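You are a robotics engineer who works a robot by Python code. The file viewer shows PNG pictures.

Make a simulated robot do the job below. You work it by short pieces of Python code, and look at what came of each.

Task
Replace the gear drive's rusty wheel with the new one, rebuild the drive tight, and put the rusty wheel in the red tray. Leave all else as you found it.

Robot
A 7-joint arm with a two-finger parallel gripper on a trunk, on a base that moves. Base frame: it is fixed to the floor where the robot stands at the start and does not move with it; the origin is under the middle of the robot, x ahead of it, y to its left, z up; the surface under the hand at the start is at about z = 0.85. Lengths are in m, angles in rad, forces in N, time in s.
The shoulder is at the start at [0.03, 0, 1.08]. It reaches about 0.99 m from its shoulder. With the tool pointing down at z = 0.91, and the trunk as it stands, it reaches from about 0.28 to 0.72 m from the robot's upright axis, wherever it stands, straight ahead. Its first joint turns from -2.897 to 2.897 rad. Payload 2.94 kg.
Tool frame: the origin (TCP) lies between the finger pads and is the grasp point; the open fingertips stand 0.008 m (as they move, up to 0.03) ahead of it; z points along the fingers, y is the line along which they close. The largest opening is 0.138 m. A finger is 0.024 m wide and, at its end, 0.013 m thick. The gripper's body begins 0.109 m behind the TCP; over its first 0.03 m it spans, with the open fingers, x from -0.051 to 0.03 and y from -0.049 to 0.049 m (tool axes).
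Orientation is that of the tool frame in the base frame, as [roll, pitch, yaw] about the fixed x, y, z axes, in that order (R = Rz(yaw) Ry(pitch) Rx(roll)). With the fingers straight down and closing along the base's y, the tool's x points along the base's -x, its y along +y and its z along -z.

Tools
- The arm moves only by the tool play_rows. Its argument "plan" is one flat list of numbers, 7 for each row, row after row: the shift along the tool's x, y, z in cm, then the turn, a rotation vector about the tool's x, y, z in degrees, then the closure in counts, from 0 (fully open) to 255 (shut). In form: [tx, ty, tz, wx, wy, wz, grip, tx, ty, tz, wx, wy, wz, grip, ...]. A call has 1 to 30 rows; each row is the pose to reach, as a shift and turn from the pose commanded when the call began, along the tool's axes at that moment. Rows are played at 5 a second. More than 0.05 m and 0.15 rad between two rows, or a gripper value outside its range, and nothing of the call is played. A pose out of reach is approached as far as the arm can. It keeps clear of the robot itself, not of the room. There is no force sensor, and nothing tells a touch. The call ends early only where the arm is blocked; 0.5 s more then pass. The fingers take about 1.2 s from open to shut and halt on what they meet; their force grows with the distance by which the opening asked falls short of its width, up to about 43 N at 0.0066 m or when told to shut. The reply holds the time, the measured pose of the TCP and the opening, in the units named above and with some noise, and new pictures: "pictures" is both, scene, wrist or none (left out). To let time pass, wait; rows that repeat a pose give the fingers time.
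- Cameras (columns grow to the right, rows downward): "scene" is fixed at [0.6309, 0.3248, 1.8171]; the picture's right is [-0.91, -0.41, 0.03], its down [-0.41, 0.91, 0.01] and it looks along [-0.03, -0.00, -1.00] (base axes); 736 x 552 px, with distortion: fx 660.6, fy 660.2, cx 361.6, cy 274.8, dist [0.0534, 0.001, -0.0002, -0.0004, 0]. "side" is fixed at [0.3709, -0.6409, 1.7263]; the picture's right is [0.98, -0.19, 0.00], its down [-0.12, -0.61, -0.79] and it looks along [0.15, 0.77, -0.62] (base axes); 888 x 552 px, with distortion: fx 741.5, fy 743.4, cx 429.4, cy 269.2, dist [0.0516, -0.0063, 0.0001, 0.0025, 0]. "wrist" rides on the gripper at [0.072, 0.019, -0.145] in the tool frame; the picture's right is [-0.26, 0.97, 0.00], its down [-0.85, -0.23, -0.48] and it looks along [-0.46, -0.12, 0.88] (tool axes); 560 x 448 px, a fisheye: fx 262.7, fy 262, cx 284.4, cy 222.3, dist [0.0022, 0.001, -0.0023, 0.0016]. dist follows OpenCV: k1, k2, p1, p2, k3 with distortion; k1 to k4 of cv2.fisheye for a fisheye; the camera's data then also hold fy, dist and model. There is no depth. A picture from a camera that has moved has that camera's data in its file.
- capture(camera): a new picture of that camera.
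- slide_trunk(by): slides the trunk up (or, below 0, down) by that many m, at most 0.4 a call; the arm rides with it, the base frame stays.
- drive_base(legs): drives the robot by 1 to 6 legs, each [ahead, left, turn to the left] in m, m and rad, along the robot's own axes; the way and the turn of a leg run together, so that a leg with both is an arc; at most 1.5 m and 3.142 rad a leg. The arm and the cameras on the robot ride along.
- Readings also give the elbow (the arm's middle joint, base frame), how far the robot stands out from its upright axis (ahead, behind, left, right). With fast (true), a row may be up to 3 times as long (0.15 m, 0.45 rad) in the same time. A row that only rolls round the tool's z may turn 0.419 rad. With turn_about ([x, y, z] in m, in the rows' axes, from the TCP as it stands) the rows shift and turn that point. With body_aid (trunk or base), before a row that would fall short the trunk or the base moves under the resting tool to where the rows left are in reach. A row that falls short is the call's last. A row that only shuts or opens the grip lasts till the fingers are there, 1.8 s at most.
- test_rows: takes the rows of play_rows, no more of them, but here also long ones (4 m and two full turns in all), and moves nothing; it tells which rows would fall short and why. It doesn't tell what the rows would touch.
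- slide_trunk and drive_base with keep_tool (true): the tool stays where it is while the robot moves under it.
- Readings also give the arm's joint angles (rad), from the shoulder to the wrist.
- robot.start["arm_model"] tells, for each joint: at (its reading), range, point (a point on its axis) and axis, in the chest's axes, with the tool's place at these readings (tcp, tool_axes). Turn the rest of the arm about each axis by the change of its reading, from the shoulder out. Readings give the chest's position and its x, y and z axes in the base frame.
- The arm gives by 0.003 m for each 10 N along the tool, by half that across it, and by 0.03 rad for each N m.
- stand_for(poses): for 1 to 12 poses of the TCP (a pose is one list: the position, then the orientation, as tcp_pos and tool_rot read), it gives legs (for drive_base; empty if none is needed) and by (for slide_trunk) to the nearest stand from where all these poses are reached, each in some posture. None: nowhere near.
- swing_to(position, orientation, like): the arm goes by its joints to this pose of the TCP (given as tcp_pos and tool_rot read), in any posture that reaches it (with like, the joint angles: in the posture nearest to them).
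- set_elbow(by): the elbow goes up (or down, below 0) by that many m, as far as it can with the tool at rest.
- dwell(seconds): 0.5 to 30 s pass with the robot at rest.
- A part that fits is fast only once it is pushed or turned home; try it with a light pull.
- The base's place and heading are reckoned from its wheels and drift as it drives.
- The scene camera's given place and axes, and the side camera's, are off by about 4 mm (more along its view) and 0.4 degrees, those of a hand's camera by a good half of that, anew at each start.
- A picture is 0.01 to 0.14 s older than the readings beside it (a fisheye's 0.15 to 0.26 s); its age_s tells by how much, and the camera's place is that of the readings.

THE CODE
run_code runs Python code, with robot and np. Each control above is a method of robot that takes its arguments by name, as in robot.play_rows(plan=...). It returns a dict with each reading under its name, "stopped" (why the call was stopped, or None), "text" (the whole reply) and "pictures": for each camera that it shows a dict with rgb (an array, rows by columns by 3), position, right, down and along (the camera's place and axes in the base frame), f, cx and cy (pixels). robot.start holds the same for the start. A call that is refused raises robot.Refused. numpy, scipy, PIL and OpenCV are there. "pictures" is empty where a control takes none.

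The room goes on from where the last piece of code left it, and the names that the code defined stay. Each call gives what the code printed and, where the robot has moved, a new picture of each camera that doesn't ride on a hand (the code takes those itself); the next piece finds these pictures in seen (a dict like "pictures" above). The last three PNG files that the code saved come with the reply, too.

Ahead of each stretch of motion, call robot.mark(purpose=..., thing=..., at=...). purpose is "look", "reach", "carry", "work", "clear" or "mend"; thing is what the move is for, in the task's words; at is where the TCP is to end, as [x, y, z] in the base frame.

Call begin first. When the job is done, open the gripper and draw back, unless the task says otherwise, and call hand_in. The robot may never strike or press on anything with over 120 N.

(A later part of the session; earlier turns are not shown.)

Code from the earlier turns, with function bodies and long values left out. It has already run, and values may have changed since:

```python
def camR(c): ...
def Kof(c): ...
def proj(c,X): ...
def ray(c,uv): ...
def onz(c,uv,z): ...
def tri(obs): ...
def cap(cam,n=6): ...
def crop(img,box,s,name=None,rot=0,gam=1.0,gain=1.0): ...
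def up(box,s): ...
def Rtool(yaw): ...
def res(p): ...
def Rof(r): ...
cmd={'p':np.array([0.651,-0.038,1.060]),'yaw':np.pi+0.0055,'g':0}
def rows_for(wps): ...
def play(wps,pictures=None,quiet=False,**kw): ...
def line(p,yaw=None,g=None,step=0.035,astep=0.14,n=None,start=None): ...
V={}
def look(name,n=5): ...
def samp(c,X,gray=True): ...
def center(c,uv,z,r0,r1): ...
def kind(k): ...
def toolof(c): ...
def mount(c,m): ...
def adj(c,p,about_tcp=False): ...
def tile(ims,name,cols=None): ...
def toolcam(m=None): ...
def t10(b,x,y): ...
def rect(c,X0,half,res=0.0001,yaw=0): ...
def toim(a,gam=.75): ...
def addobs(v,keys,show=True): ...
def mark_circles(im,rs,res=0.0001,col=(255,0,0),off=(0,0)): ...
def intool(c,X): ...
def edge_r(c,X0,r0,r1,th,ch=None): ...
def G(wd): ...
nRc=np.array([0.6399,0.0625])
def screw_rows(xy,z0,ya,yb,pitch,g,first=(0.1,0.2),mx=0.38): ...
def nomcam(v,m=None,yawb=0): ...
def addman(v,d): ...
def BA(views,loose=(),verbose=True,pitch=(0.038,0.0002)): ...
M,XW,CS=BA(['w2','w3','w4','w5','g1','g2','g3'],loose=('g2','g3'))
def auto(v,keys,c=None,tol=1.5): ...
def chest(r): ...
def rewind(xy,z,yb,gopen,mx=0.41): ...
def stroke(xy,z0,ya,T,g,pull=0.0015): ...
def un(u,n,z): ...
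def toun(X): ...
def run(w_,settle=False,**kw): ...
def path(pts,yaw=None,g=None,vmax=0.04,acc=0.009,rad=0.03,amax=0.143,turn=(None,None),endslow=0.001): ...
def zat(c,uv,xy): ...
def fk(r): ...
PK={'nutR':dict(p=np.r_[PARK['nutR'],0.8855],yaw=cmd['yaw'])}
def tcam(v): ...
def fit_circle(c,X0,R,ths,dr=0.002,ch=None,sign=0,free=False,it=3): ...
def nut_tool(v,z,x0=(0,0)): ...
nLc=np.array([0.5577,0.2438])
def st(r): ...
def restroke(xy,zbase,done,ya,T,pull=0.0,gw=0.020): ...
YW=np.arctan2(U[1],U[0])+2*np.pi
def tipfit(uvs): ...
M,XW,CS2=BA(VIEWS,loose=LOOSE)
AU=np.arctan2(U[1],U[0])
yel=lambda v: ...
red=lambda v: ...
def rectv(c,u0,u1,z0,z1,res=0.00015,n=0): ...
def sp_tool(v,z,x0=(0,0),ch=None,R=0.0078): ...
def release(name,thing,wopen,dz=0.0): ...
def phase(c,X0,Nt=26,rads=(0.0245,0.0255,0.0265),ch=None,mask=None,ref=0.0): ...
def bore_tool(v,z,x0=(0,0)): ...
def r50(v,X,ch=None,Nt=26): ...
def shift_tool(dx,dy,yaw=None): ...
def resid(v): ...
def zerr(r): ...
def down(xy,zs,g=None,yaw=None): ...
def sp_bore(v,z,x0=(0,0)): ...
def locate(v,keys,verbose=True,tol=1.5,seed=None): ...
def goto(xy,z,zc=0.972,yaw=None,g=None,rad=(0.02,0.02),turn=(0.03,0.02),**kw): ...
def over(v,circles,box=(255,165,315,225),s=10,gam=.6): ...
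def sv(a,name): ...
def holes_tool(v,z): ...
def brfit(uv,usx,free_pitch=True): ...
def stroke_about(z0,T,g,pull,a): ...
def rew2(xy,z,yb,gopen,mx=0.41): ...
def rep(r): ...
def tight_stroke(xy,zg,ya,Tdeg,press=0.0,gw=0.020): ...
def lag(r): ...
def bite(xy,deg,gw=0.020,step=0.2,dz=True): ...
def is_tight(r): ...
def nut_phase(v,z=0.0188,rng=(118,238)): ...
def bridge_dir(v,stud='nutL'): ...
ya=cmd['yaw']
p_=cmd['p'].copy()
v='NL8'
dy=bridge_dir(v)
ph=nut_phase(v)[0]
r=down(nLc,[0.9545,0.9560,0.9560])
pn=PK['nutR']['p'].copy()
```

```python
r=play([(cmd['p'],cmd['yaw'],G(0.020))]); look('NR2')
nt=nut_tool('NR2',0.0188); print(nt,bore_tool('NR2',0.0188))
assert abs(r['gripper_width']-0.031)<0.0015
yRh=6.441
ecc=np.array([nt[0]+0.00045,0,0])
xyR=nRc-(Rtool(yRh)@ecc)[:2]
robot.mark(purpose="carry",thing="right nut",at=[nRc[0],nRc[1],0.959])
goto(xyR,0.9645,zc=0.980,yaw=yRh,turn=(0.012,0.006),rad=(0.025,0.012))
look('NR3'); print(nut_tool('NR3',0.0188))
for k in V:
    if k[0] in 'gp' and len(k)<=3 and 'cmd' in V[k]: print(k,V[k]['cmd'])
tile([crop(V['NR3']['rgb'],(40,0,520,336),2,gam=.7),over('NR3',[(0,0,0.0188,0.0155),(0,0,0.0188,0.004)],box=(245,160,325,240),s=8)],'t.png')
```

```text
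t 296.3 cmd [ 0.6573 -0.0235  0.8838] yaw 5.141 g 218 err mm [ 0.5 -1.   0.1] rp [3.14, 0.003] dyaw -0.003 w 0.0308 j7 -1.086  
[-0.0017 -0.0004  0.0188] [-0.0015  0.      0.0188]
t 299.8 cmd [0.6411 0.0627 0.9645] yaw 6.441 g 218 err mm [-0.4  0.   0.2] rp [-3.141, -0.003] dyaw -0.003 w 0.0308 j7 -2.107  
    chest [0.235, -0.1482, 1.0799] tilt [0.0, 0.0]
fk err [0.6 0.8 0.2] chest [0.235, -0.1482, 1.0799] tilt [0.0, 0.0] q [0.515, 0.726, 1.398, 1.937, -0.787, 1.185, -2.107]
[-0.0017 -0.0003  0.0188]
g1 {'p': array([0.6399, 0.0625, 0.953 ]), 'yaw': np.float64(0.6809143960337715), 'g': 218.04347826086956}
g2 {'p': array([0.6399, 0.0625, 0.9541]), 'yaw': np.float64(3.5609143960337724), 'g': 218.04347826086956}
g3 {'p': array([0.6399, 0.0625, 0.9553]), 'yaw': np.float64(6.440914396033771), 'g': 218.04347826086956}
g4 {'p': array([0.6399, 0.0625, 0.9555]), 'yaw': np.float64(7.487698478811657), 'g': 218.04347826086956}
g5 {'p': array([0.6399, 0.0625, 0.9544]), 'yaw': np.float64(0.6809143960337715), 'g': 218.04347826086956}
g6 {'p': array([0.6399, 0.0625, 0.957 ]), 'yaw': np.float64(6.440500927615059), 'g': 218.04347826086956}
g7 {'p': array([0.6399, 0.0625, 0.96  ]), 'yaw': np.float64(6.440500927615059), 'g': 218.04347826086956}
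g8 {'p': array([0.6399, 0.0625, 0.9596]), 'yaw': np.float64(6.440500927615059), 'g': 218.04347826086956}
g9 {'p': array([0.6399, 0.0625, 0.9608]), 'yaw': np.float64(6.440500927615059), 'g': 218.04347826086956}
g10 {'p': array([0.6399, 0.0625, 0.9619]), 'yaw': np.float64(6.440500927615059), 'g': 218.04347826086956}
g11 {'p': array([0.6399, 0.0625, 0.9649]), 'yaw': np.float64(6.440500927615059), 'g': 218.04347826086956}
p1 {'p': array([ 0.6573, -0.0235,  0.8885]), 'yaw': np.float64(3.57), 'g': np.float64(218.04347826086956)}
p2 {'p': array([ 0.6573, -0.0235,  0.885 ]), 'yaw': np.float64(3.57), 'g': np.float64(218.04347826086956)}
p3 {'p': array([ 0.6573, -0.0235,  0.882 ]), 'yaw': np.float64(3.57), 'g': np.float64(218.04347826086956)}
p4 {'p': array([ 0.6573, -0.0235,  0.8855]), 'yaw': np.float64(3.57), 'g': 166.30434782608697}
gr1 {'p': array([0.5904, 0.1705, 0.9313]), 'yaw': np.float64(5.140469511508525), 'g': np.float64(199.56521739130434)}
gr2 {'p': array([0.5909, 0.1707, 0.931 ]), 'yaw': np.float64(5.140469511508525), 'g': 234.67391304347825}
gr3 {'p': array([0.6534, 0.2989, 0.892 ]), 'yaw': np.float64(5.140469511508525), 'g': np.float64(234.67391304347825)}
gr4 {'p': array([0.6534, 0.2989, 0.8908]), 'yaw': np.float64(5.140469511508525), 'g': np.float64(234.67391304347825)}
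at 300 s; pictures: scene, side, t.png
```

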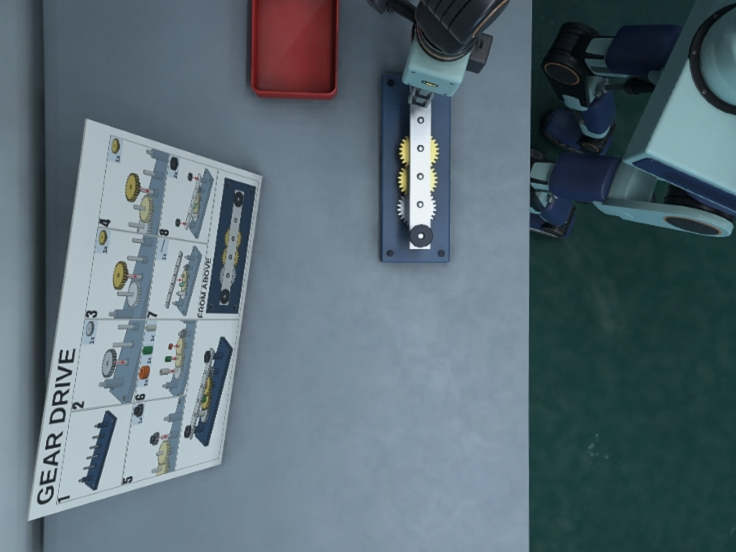

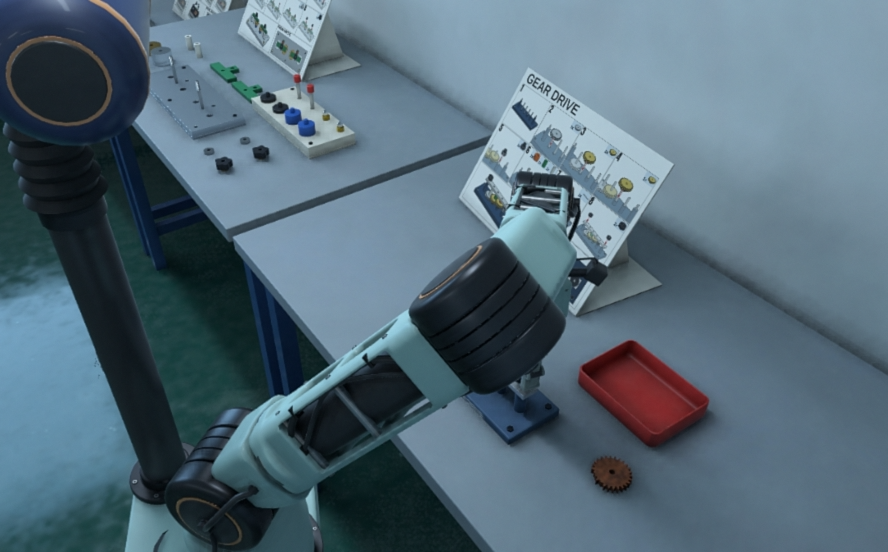

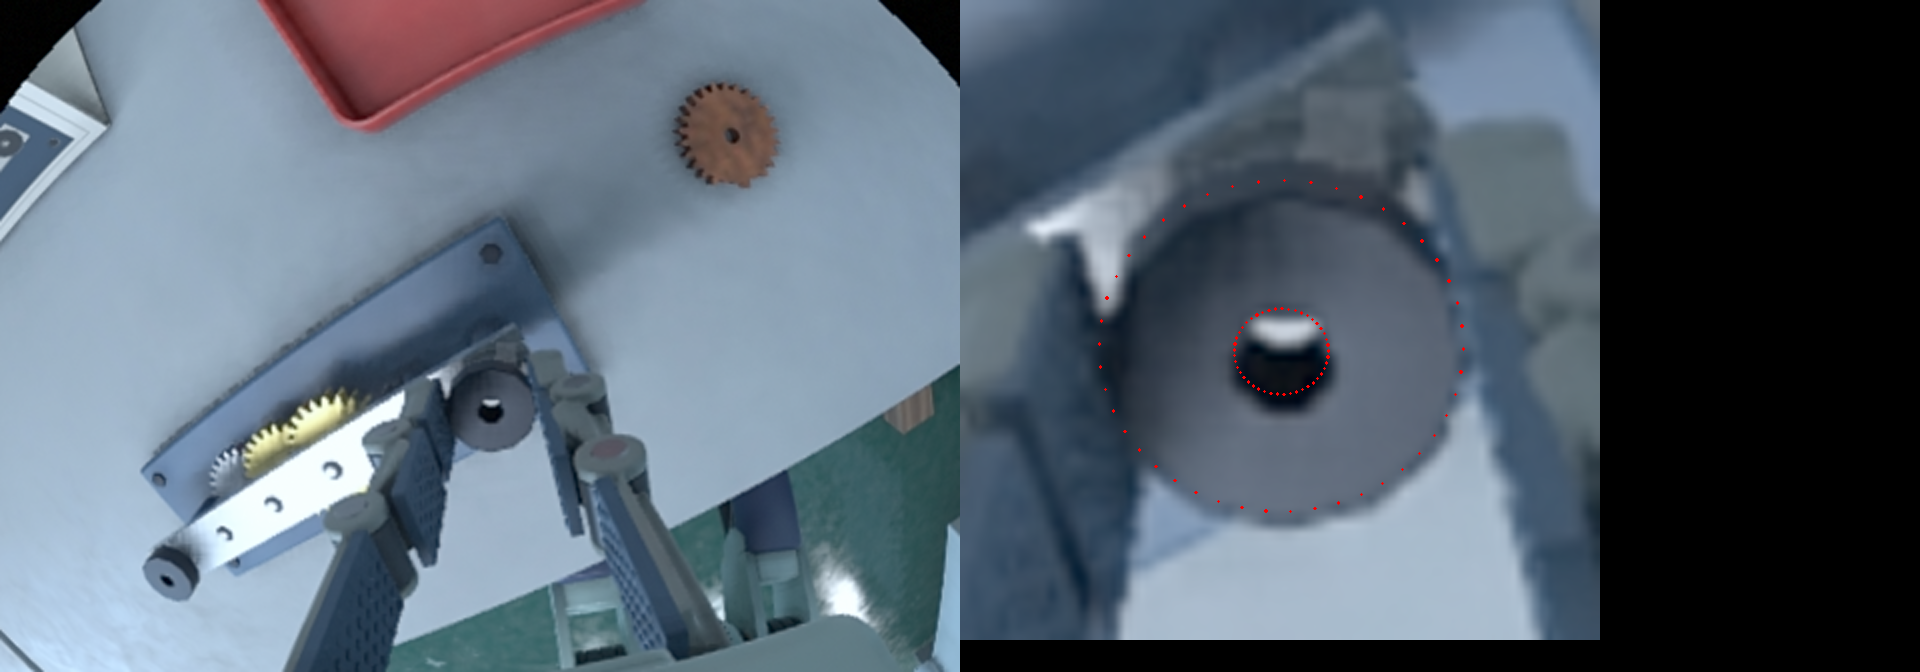

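```python
for v in ['NR3','g11','g7']:
    c=locate(v,['bFL','bFR','s1','s2','s3'])
    print('   stud in tool',np.round(intool(c,XW['tR'])*1000,2), np.round(intool(c,XW['nutR'])*1000,2),'nut',np.round(nut_tool(v,0.0188)*1000,2),np.round(nut_tool(v,0.0205)*1000,2))
tile([over(v,[(0,0,0.0188,0.0155),(0,0,0.0188,0.004)],box=(225,115,335,240),s=6) for v in ['NR3','g11']],'t.png',cols=2)
```

```text
NR3 d [ 0.0001  0.0002  0.0009 -0.001  -0.0014 -0.0007] tcp [0.6412 0.0629 0.9654] {'bFL': [-0.0, -0.3], 'bFR': [-0.0, -0.1], 's1': [0.2, 0.0], 's2': [0.0, 0.1], 's3': [-0.2, 0.1]}
   stud in tool [-0.69  0.83 39.36] [-1.18  0.15 31.47] nut [-1.72 -0.25 18.8 ] [-2.65 -0.43 20.5 ]
g11 d [ 0.0008 -0.0004 -0.0013  0.0008 -0.0012 -0.0025] tcp [0.6407 0.0621 0.9636] {'bFL': [-0.2, -0.1], 'bFR': [-0.1, -0.0], 's1': [0.1, 0.0], 's2': [0.1, -0.0], 's3': [0.0, 0.1]}
   stud in tool [-0.04  0.21 37.62] [-0.53 -0.48 29.73] nut [ 0.51  0.05 18.8 ] [-0.41 -0.13 20.5 ]
g7 d [ 0.0013  0.0001 -0.0001  0.     -0.0002  0.0002] tcp [0.6412 0.0626 0.9599] {'bFR': [-0.0, -0.0]}
   stud in tool [-0.59  0.54 33.85] [-1.09 -0.15 25.97] nut [-0.01  0.06 18.8 ] [-0.93 -0.14 20.5 ]
at 300 s; pictures: t.png
```

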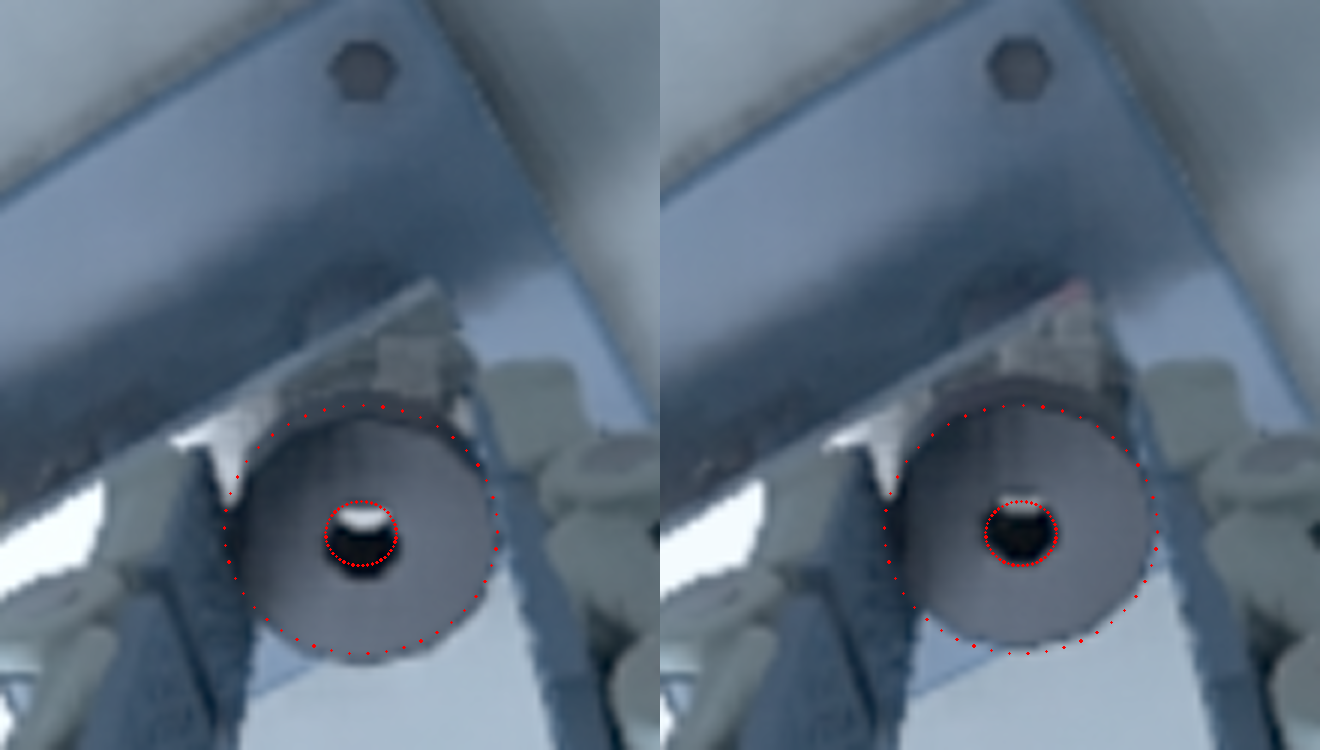

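```python
xyR=xyR+shift_tool(0.0004,0.0005)[:2]
r=down(xyR,[0.9625,0.9605,0.9590,0.9578,0.9570,0.9568,0.9568])
look('NR4'); c=locate('NR4',['bFL','bFR','s1','s2','s3'])
print('   stud in tool',np.round(intool(c,XW['tR'])*1000,2),'nut',np.round(nut_tool('NR4',0.0188)*1000,2))
tile([over(v,[(0,0,0.0188,0.0155),(0,0,0.0188,0.004)],box=(225,115,335,240),s=6) for v in ['NR4','g10']],'t.png',cols=2)
```

```text
t 301.3 cmd [0.6416 0.0623 0.9568] yaw 6.441 g 218 err mm [0.4 0.5 0.1] rp [-3.141, -0.003] dyaw -0.003 w 0.0308 j7 -2.103  
fk err [1.1 0.1 0.5] chest [0.235, -0.1482, 1.08] tilt [0.0, 0.0001] q [0.508, 0.735, 1.382, 1.943, -0.798, 1.173, -2.103] zerr 0.3
NR4 d [ 0.0001  0.0005  0.0015 -0.0001 -0.0009 -0.002 ] tcp [0.6417 0.0628 0.9583] {'bFL': [-0.0, -0.2], 'bFR': [-0.0, -0.1], 's1': [0.1, 0.1], 's2': [0.0, 0.1], 's3': [-0.1, 0.0]}
   stud in tool [-1.12  0.62 32.32] nut [-1.68 -0.22 18.8 ]
at 301 s; pictures: scene, side, t.png
```

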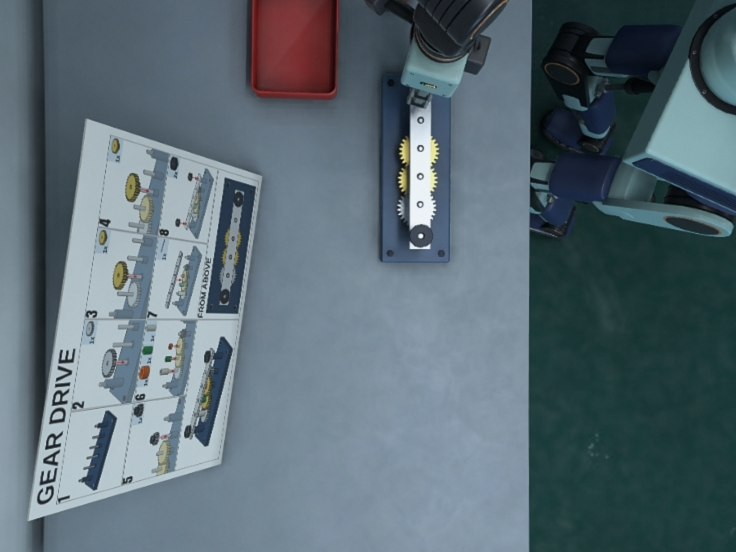

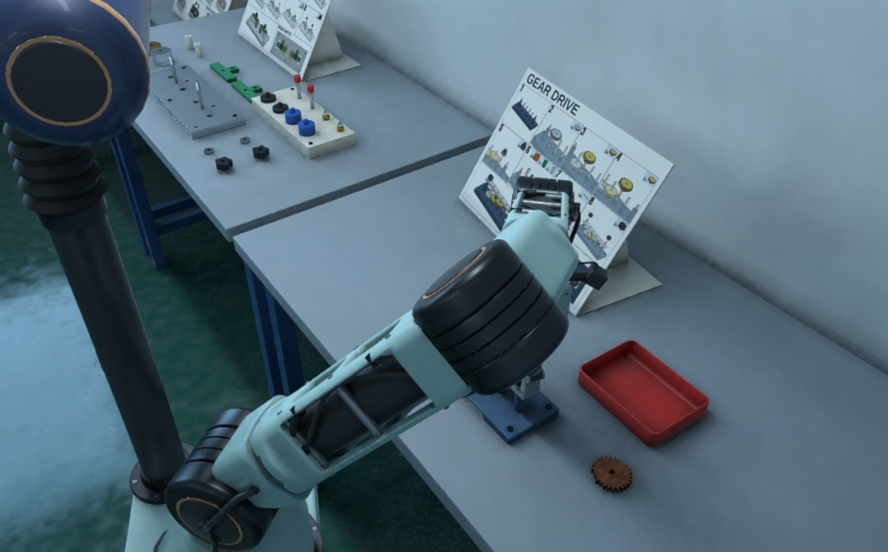

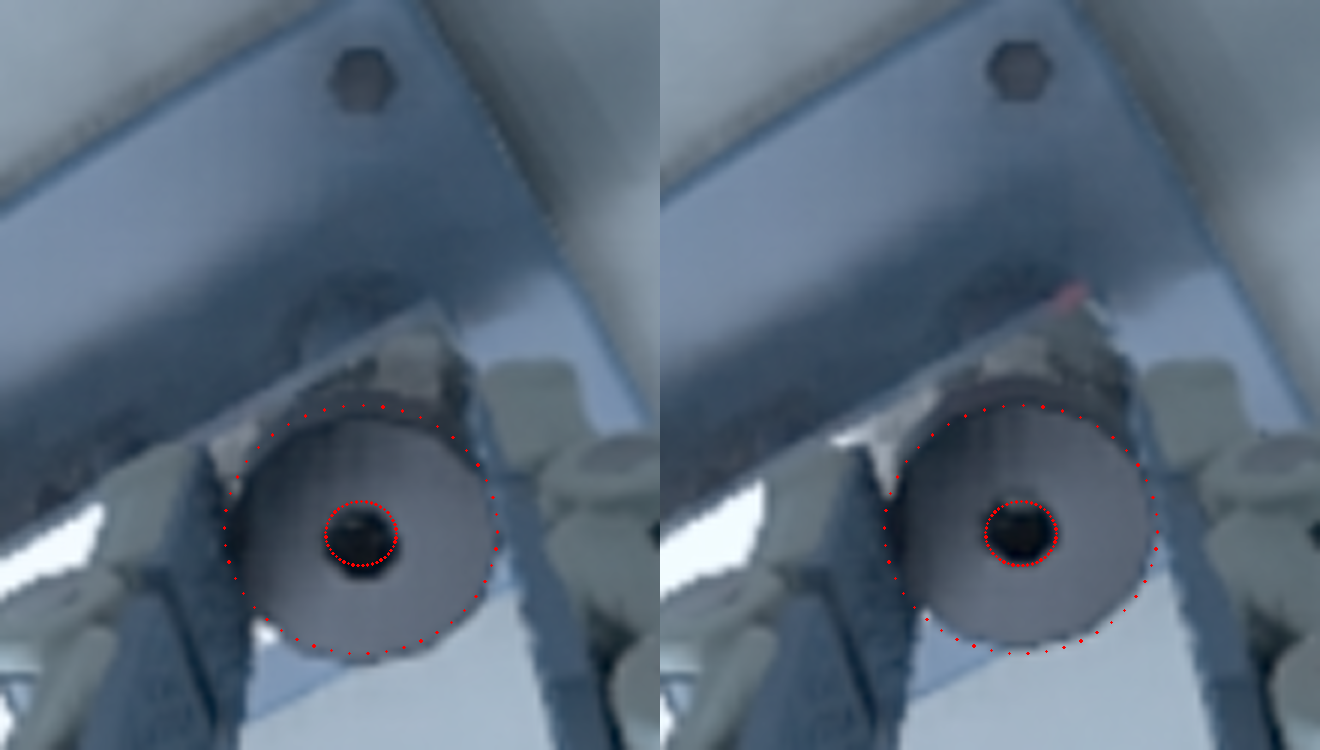

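```python
robot.mark(purpose="work",thing="right nut",at=[nRc[0],nRc[1],0.953])
r=stroke_about(0.9560,-np.radians(330),G(0.020),-0.0006,[-0.0010,0,0])
look('NR5'); print(np.round(nut_tool('NR5',0.0188)*1000,2))
tile([crop(V['NR5']['rgb'],(100,0,520,336),2,gam=.7),over('NR5',[(0,0,0.0188,0.0155),(0,0,0.0188,0.004)],box=(245,160,325,240),s=8)],'t.png')
```

```text
305.1 {'p': array([0.6414, 0.0627, 0.9543]), 'yaw': np.float64(0.6814134684187128), 'g': 218.04347826086956} err [0.  0.8 2.8] dyaw -0.005 [3.141, -0.003, 0.676] 0.0308 None
fk err [0.8 0.3 1.9] chest [0.2346, -0.1483, 1.0801] tilt [-0.0005, -0.0001] q [-0.391, 0.29, 0.131, 1.943, -0.047, 0.911, 3.019] zerr 2.4
[-1.58 -0.15 18.8 ]
at 305 s; pictures: scene, side, t.png
```

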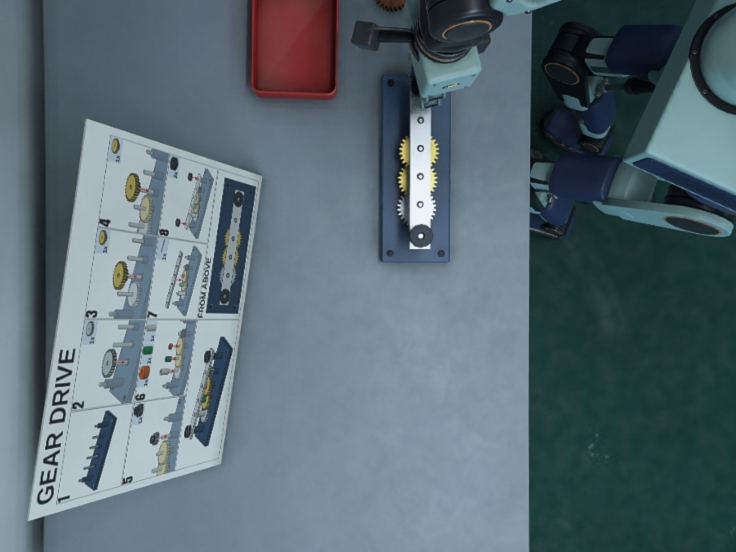

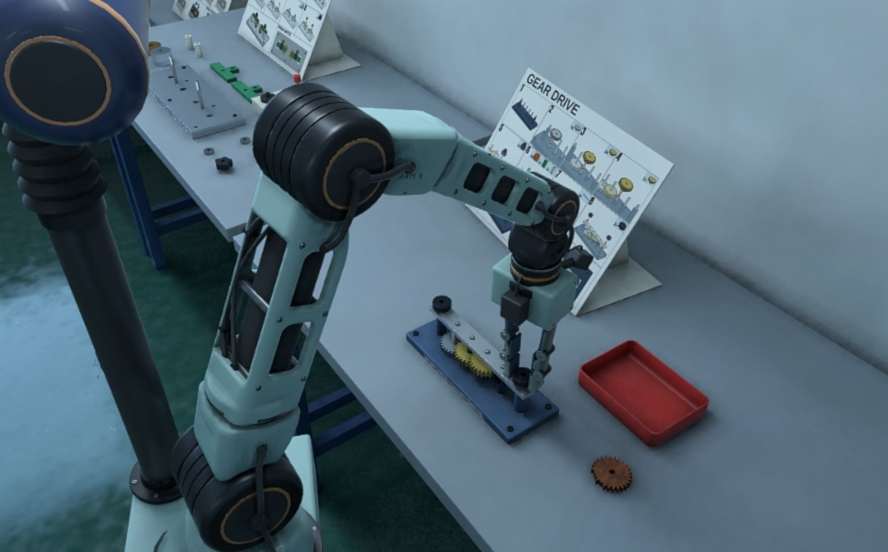

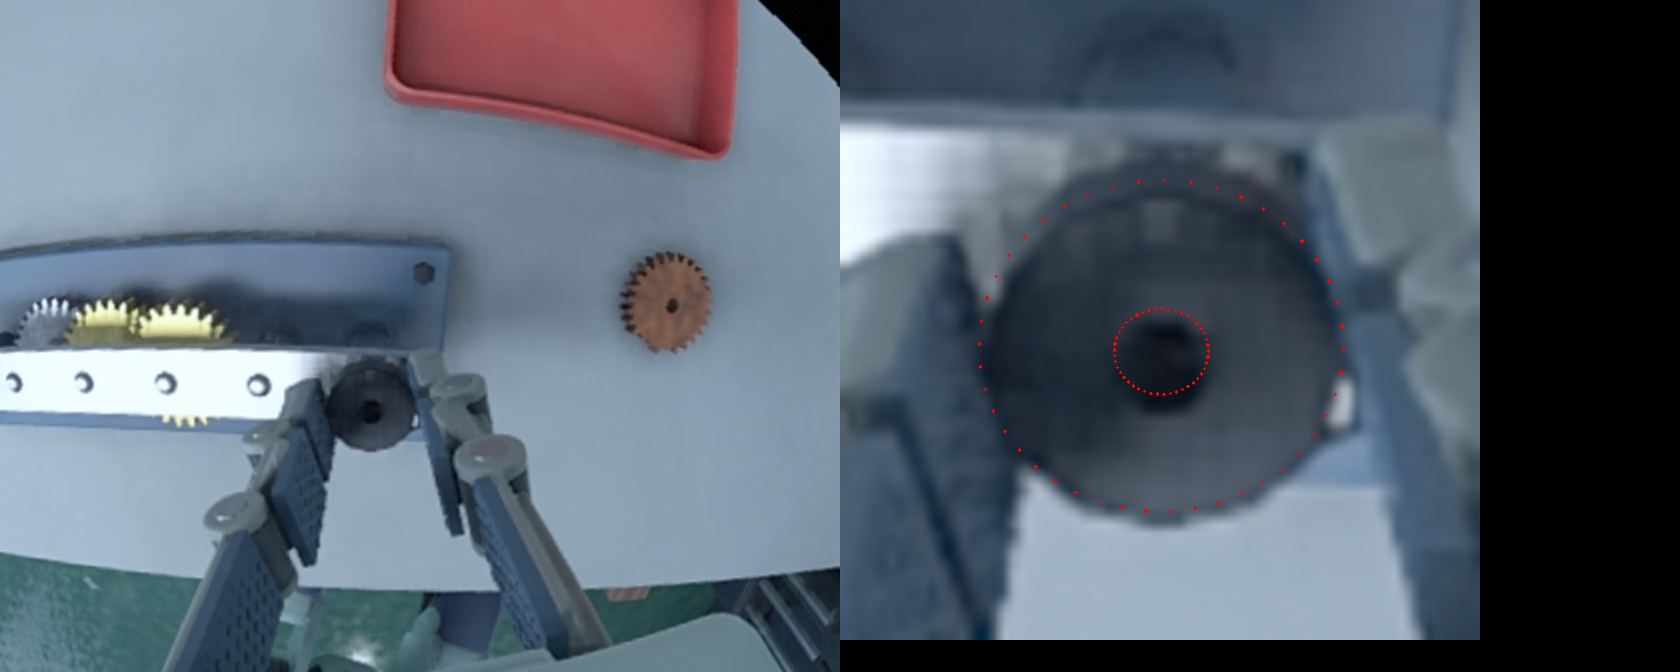

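```python
nR2=np.array([0.6403,0.0623])
for k in range(1,4):
    r=tight_stroke(nR2,0.9570-(k-1)*0.001146,yRh,330,press=0.0008 if k==1 else 0.0005)
    look('NRs%d'%k,3); print(np.round(nut_tool('NRs%d'%k,0.0188)*1000,2),nut_phase('NRs%d'%k))
    if abs(lag(r))>0.012 or abs(r['gripper_width']-0.0308)>0.0004 or zerr(r)>0.002: break
tile([over('NRs%d'%j,[(0,0,0.0188,0.0155),(0,0,0.0188,0.004)],box=(245,160,325,240),s=6) for j in range(1,k+1)],'t.png')
```

```text
t 309.9 cmd [0.6403 0.0623 0.957 ] yaw 6.441 g 218 err mm [-0.7  0.1  0.1] rp [3.14, 0.0] dyaw 0.001 w 0.0308 j7 -2.199  
    fk err [1.4 0.3 0.1] chest [0.235, -0.1483, 1.0798] tilt [0.0, -0.0001] q [0.463, 0.627, 1.269, 1.943, -0.682, 1.098, -2.199] zerr 0.1
t 313.7 cmd [0.6403 0.0623 0.9551] yaw 0.681 g 218 err mm [-1.   0.4  1.3] rp [3.14, 0.0] dyaw -0.004 w 0.0308 j7 3.009  
    fk err [1.2 1.  0.7] chest [0.2348, -0.1483, 1.0804] tilt [-0.0002, -0.0001] q [-0.417, 0.29, 0.103, 1.944, -0.038, 0.911, 3.009] zerr 1.0
[-0.32  0.02 18.8 ] (np.float64(15.698617303231194), np.float64(0.31154717135820714))
t 318.6 cmd [0.6403 0.0623 0.9559] yaw 6.441 g 218 err mm [-0.6 -0.7  1. ] rp [3.141, 0.0] dyaw 0.005 w 0.0308 j7 -2.21  
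    fk err [ 0.2  0.  -0.1] chest [0.2332, -0.1489, 1.0785] tilt [0.0, 0.0] q [0.461, 0.621, 1.262, 1.943, -0.675, 1.091, -2.21] zerr 0.5
t 322.4 cmd [0.6403 0.0623 0.9542] yaw 0.681 g 218 err mm [0.  0.8 0.3] rp [3.141, -0.001] dyaw -0.003 w 0.0308 j7 3.002  
    fk err [-0.4  0.1  0.2] chest [0.233, -0.1489, 1.0789] tilt [-0.0002, -0.0001] q [-0.424, 0.288, 0.093, 1.946, -0.033, 0.908, 3.002] zerr 0.2
[-0.32  0.09 18.8 ] (np.float64(16.096610201083884), np.float64(0.3076982499076278))
t 327.4 cmd [0.6403 0.0623 0.9547] yaw 6.441 g 218 err mm [-0.1  0.5 -1.5] rp [3.138, 0.0] dyaw 0.003 w 0.0308 j7 -2.201  
    fk err [-0.2 -0.1 -1.8] chest [0.2332, -0.1491, 1.0787] tilt [0.0001, -0.0003] q [0.452, 0.623, 1.253, 1.946, -0.681, 1.087, -2.201] zerr -1.7
t 331.2 cmd [0.6403 0.0623 0.9531] yaw 0.681 g 218 err mm [ 0.   0.4 -0.8] rp [3.14, 0.001] dyaw 0.002 w 0.0308 j7 3.007  
    fk err [-0.8  0.  -1.3] chest [0.233, -0.1489, 1.0789] tilt [-0.0002, -0.0001] q [-0.415, 0.293, 0.105, 1.948, -0.04, 0.904, 3.007] zerr -1.0
[-0.57 -0.13 18.8 ] (np.float64(16.26311006791711), np.float64(0.23070608419589692))
at 331 s; pictures: scene, side, t.png
```

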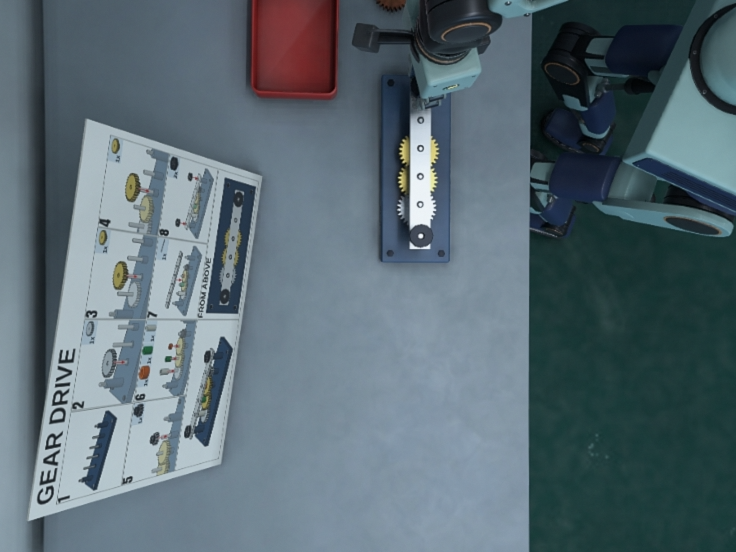

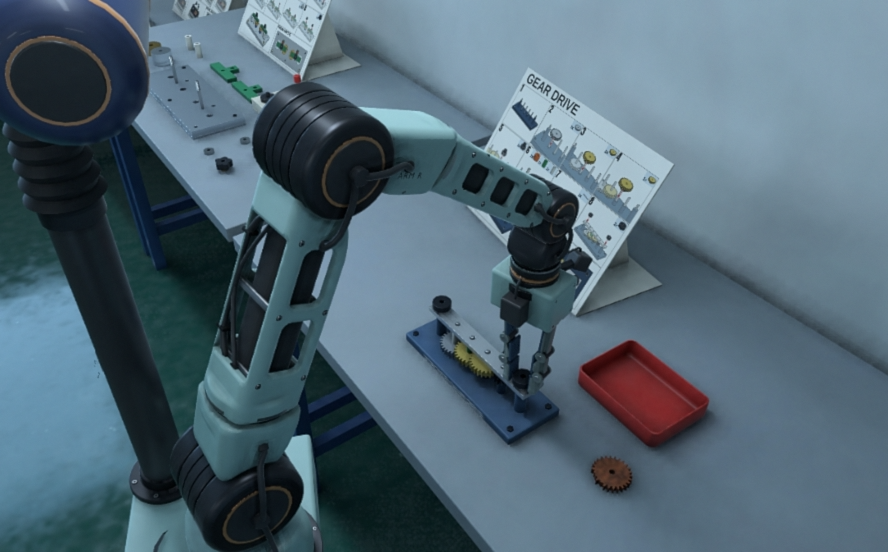

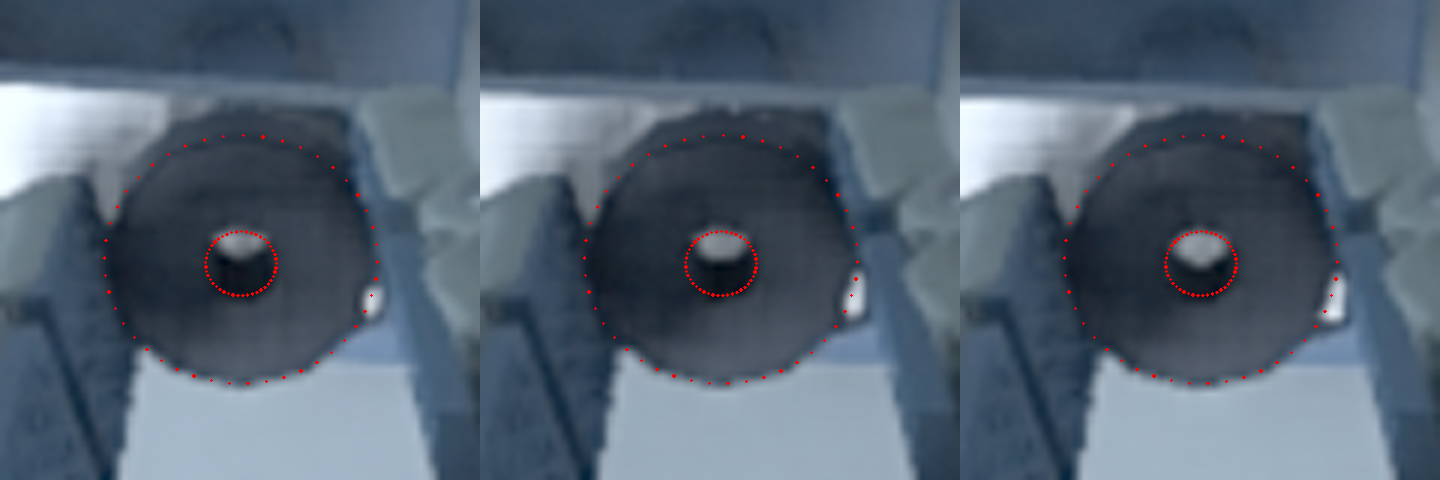

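```python
def nutstate(v,stud):
    look(v,4); dy=bridge_dir(v,stud); ph=nut_phase(v); wc=(np.degrees(V[v]['cmd']['yaw']+dy)-ph[0])%30
    print(v,'dy %.3f'%dy,'phase',np.round(ph,2),'world corner %.1f'%wc); return wc
r=tight_stroke(nR2,0.9531,yRh,130,press=0.0003)
tot=130; nutstate('NR6','nutR')
while not is_tight(r) and tot<=290:
    r=bite(nR2,35,step=0.16); tot+=35; nutstate('NR6_%d'%tot,'nutR')
print(tot)
```

```text
t 336.0 cmd [0.6403 0.0623 0.9531] yaw 6.441 g 218 err mm [-0.1  0.3 -0.9] rp [-3.141, 0.001] dyaw 0.003 w 0.0309 j7 -2.206  
    fk err [-0.9  0.2 -0.7] chest [0.2332, -0.149, 1.0798] tilt [0.0, -0.0001] q [0.45, 0.623, 1.248, 1.948, -0.677, 1.082, -2.206] zerr -0.8
t 338.0 cmd [0.6403 0.0623 0.9523] yaw 4.172 g 218 err mm [0.1 0.5 1. ] rp [-3.141, -0.004] dyaw -0.001 w 0.031 j7 -0.244  
    fk err [-0.5 -0.2 -0.2] chest [0.2332, -0.1492, 1.0794] tilt [0.0001, -0.0002] q [0.112, 0.372, 0.737, 1.948, -0.309, 0.937, -0.244] zerr 0.4
NR6 dy 0.094 phase [15.74  0.26] world corner 18.7
t 339.1 cmd [0.6403 0.0623 0.9522] yaw 3.561 g 218 err mm [0.3 0.6 1. ] rp [-3.14, -0.003] dyaw 0.013 w 0.0321 j7 0.291  
    fk err [-0.1  0.2 -0.1] chest [0.2332, -0.149, 1.0794] tilt [0.0, 0.0] q [0.005, 0.344, 0.604, 1.946, -0.244, 0.925, 0.291] zerr 0.4
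NR6_165 dy 0.064 phase [5.42 0.25] world corner 22.3
165
at 339 s; pictures: scene, side
```

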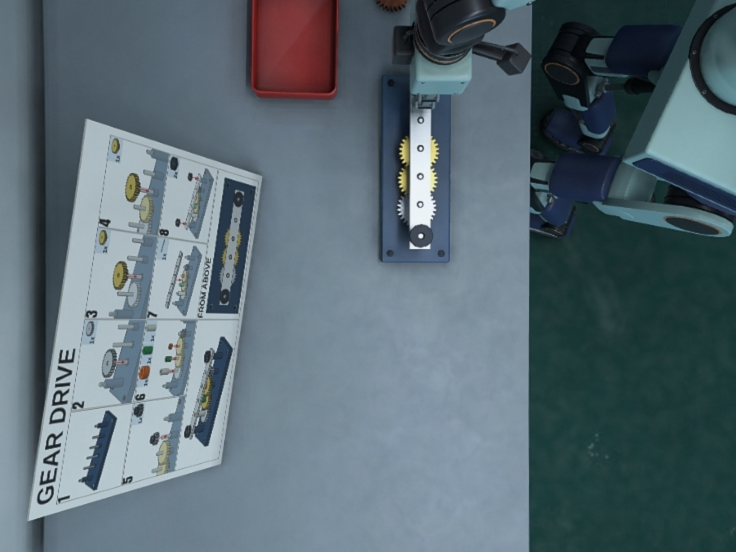

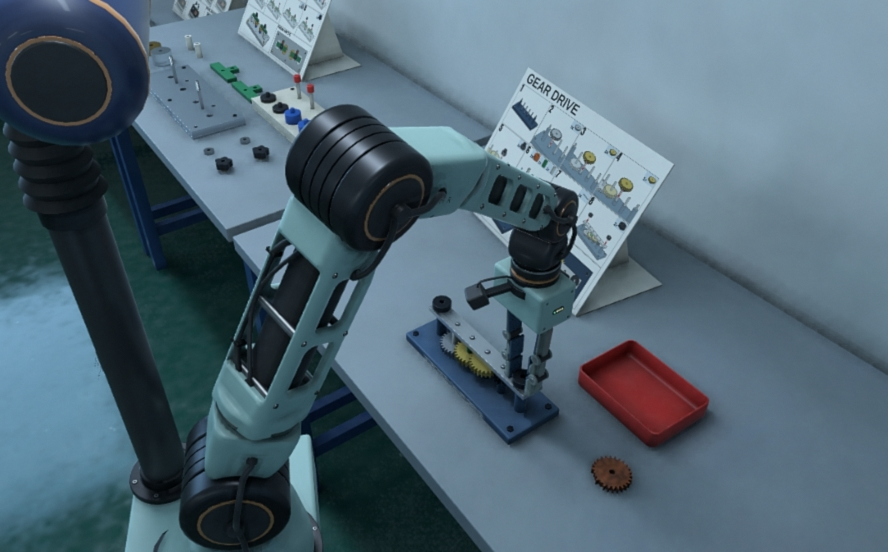

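```python
ya=cmd['yaw']; p_=cmd['p'].copy()
r=play([(p_,ya-a,G(0.020)) for a in (0.12,0.25,0.36,0.43,0.465,0.47)]); rep(r)
nutstate('NR7','nutR')
r=down(nR2,[0.9542,0.9556,0.9556])
tile([toim(rect(nomcam(v,yawb=bridge_dir(v,'nutR')),un(0.0997,0,0.934),0.025,res=0.00007,yaw=AU),gam=.6) for v in ['NR6_165','NR7']],'t.png')
```

```text
t 340.5 cmd [0.6403 0.0623 0.9522] yaw 3.091 g 218 err mm [0.3 0.5 0.7] rp [-3.138, -0.002] dyaw 0.020 w 0.0318 j7 0.716  
    fk err [ 0.1 -0.3 -0.2] chest [0.2332, -0.149, 1.0794] tilt [0.0, -0.0001] q [-0.073, 0.328, 0.506, 1.946, -0.197, 0.918, 0.716] zerr 0.2
NR7 dy 0.044 phase [7.57 0.19] world corner 22.1
t 341.1 cmd [0.6403 0.0623 0.9556] yaw 3.091 g 218 err mm [ 0.3  0.5 -2.7] rp [-3.139, -0.004] dyaw 0.015 w 0.0318 j7 0.719  
fk err [-0.5 -0.  -3.8] chest [0.2337, -0.149, 1.0793] tilt [0.0006, 0.0] q [-0.075, 0.326, 0.506, 1.948, -0.197, 0.918, 0.719] zerr -3.2
at 341 s; pictures: scene, side, t.png
```

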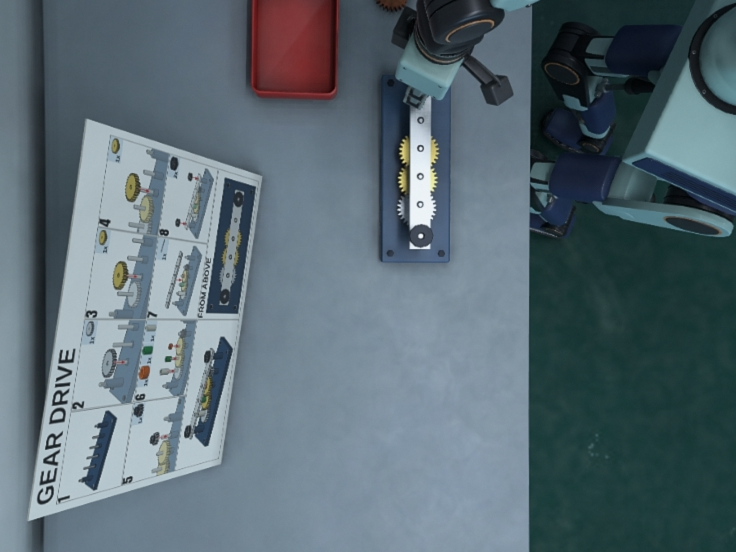

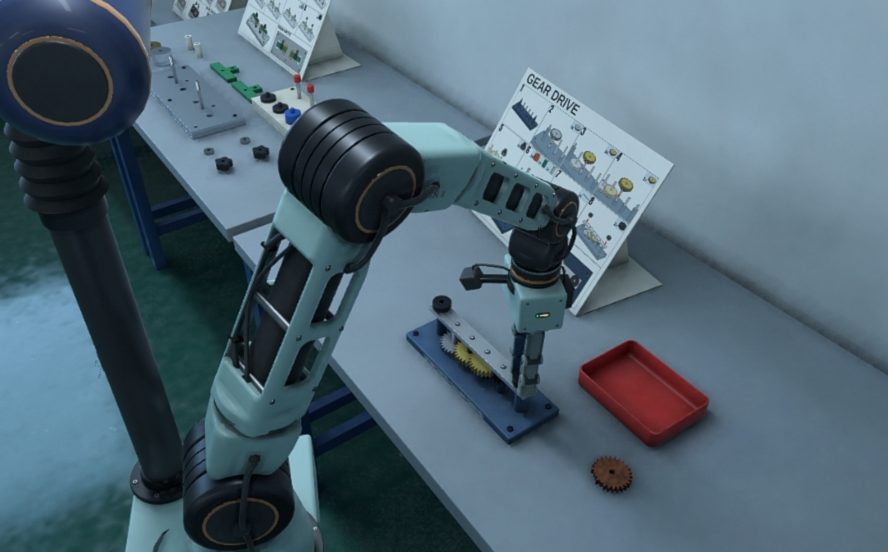

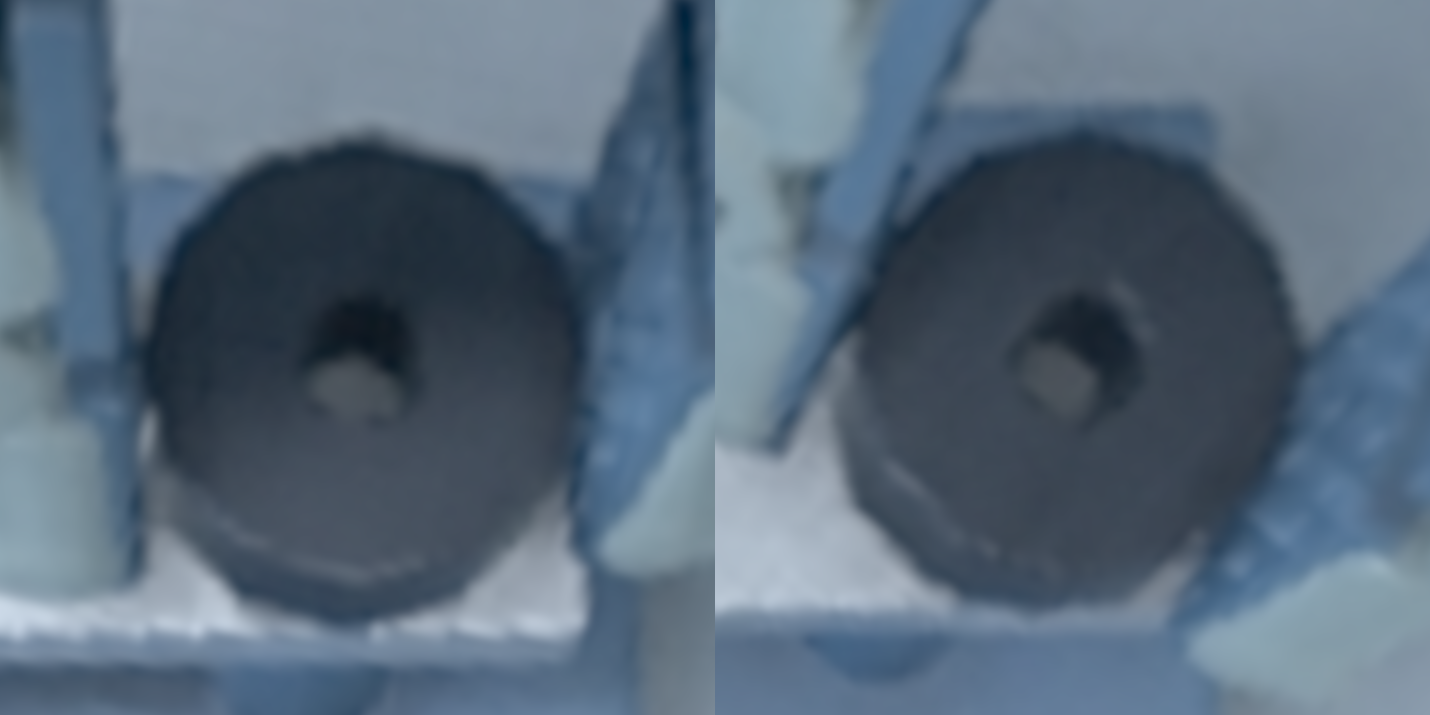

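```python
for v in ['NR1','NR3','NR4']:
    c=nomcam(v); uv=proj(c,[0.7361,-0.0645,0.859])[0]; uv,dd=center(c,uv,0.859,0.002,0.007); print(v,onz(c,uv,0.859)[0])
sd=cap('side',4); sc=cap('scene',4)
ims=[]
cen=un(0.182,0.1715,0.878)
for c in [CS['NR3'],sd,sc]:
    im=toim(rect(c,cen,0.11,res=0.0004,yaw=AU),gam=.7); ims.append(mark_circles(im,[0.028,0.05],res=0.0004))
tile(ims,'t.png')
print(cen)
toim(rect(nomcam('NR3'),[0.7361,-0.0645,0.859],0.04,res=0.0002,yaw=AU),gam=.7).save('rw.png')
```

```text
NR1 [ 0.7365 -0.0643  0.859 ]
NR3 [ 0.7362 -0.0648  0.859 ]
NR4 [ 0.7358 -0.0641  0.859 ]
[0.8302 0.0584 0.878 ]
at 341 s; pictures: t.png, rw.png
```

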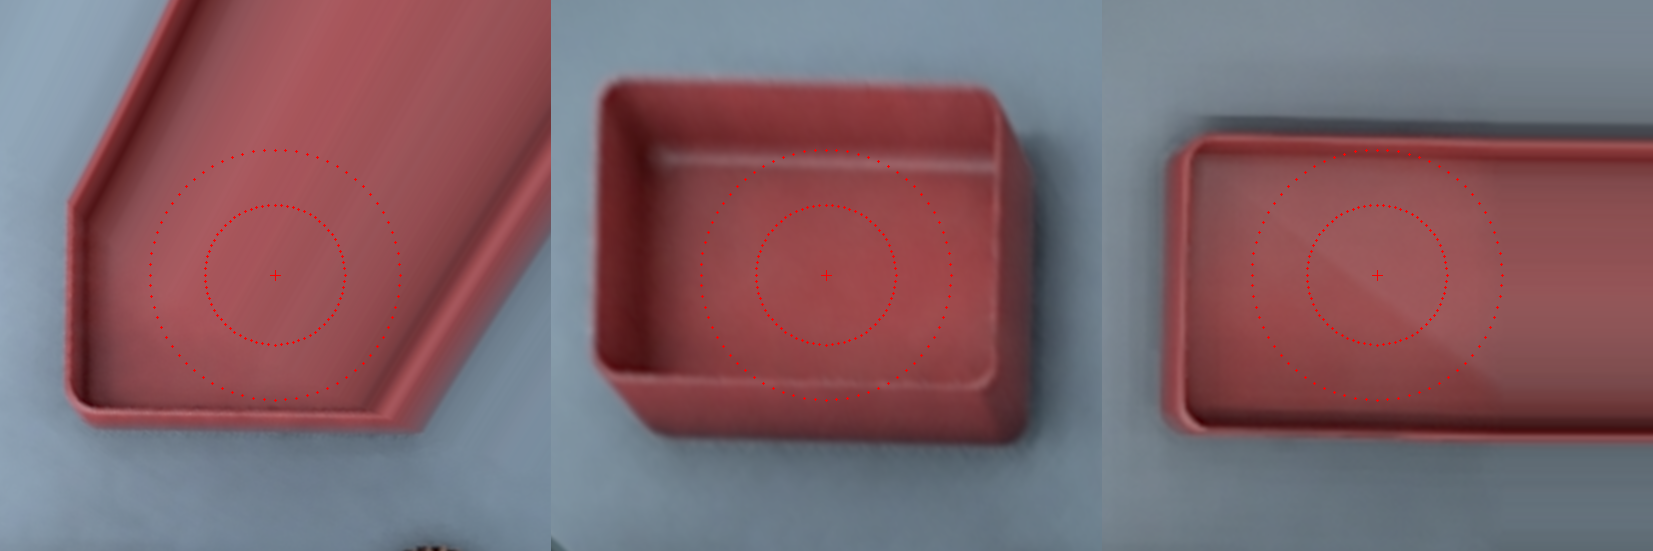

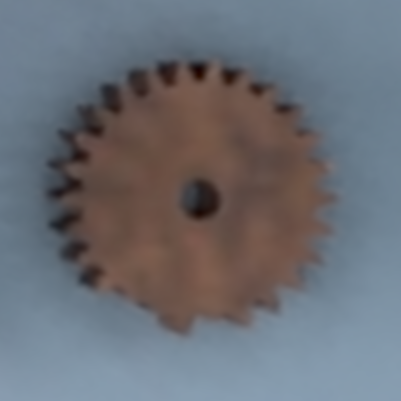

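```python
release('nutRon','right nut',0.046)
pr=np.array([0.7362,-0.0644,0.8803])
robot.mark(purpose="reach",thing="rusty wheel",at=pr.tolist())
goto(pr[:2],0.8803,zc=0.976,yaw=YW-np.pi/2,g=G(0.074),turn=(0.016,0.04),rad=(0.010,0.04))
look('RW1'); print(bore_tool('RW1',0.0213))
v='nutRon_rel'; dy=bridge_dir(v,'nutR'); print('right nut corner',(np.degrees(V[v]['cmd']['yaw']+dy)-nut_phase(v)[0])%30)
tile([crop(V['RW1']['rgb'],(100,0,520,336),2,gam=.7),crop(V['nutRon_rel']['rgb'],(100,0,520,336),2,gam=.7)],'t.png')
```

```text
t 342.0 cmd [0.6403 0.0623 0.9556] yaw 3.091 g 170 err mm [0.1 0.6 0.1] rp [-3.139, -0.002] dyaw -0.002 w 0.0456 j7 0.733  
t 345.0 cmd [ 0.7362 -0.0644  0.8803] yaw 3.570 g 118 err mm [-0.4  0.1  0.6] rp [3.141, -0.002] dyaw 0.002 w 0.0737 j7 0.017  
    chest [0.2332, -0.149, 1.0798] tilt [0.0, 0.0]
fk err [-0.4  0.1 -0.2] chest [0.2332, -0.149, 1.0798] tilt [0.0, 0.0] q [0.195, 0.567, 0.468, 1.833, -0.335, 0.824, 0.017]
[-0.0011 -0.0001  0.0213]
right nut corner 23.11750796910684
at 345 s; pictures: scene, side, t.png
```

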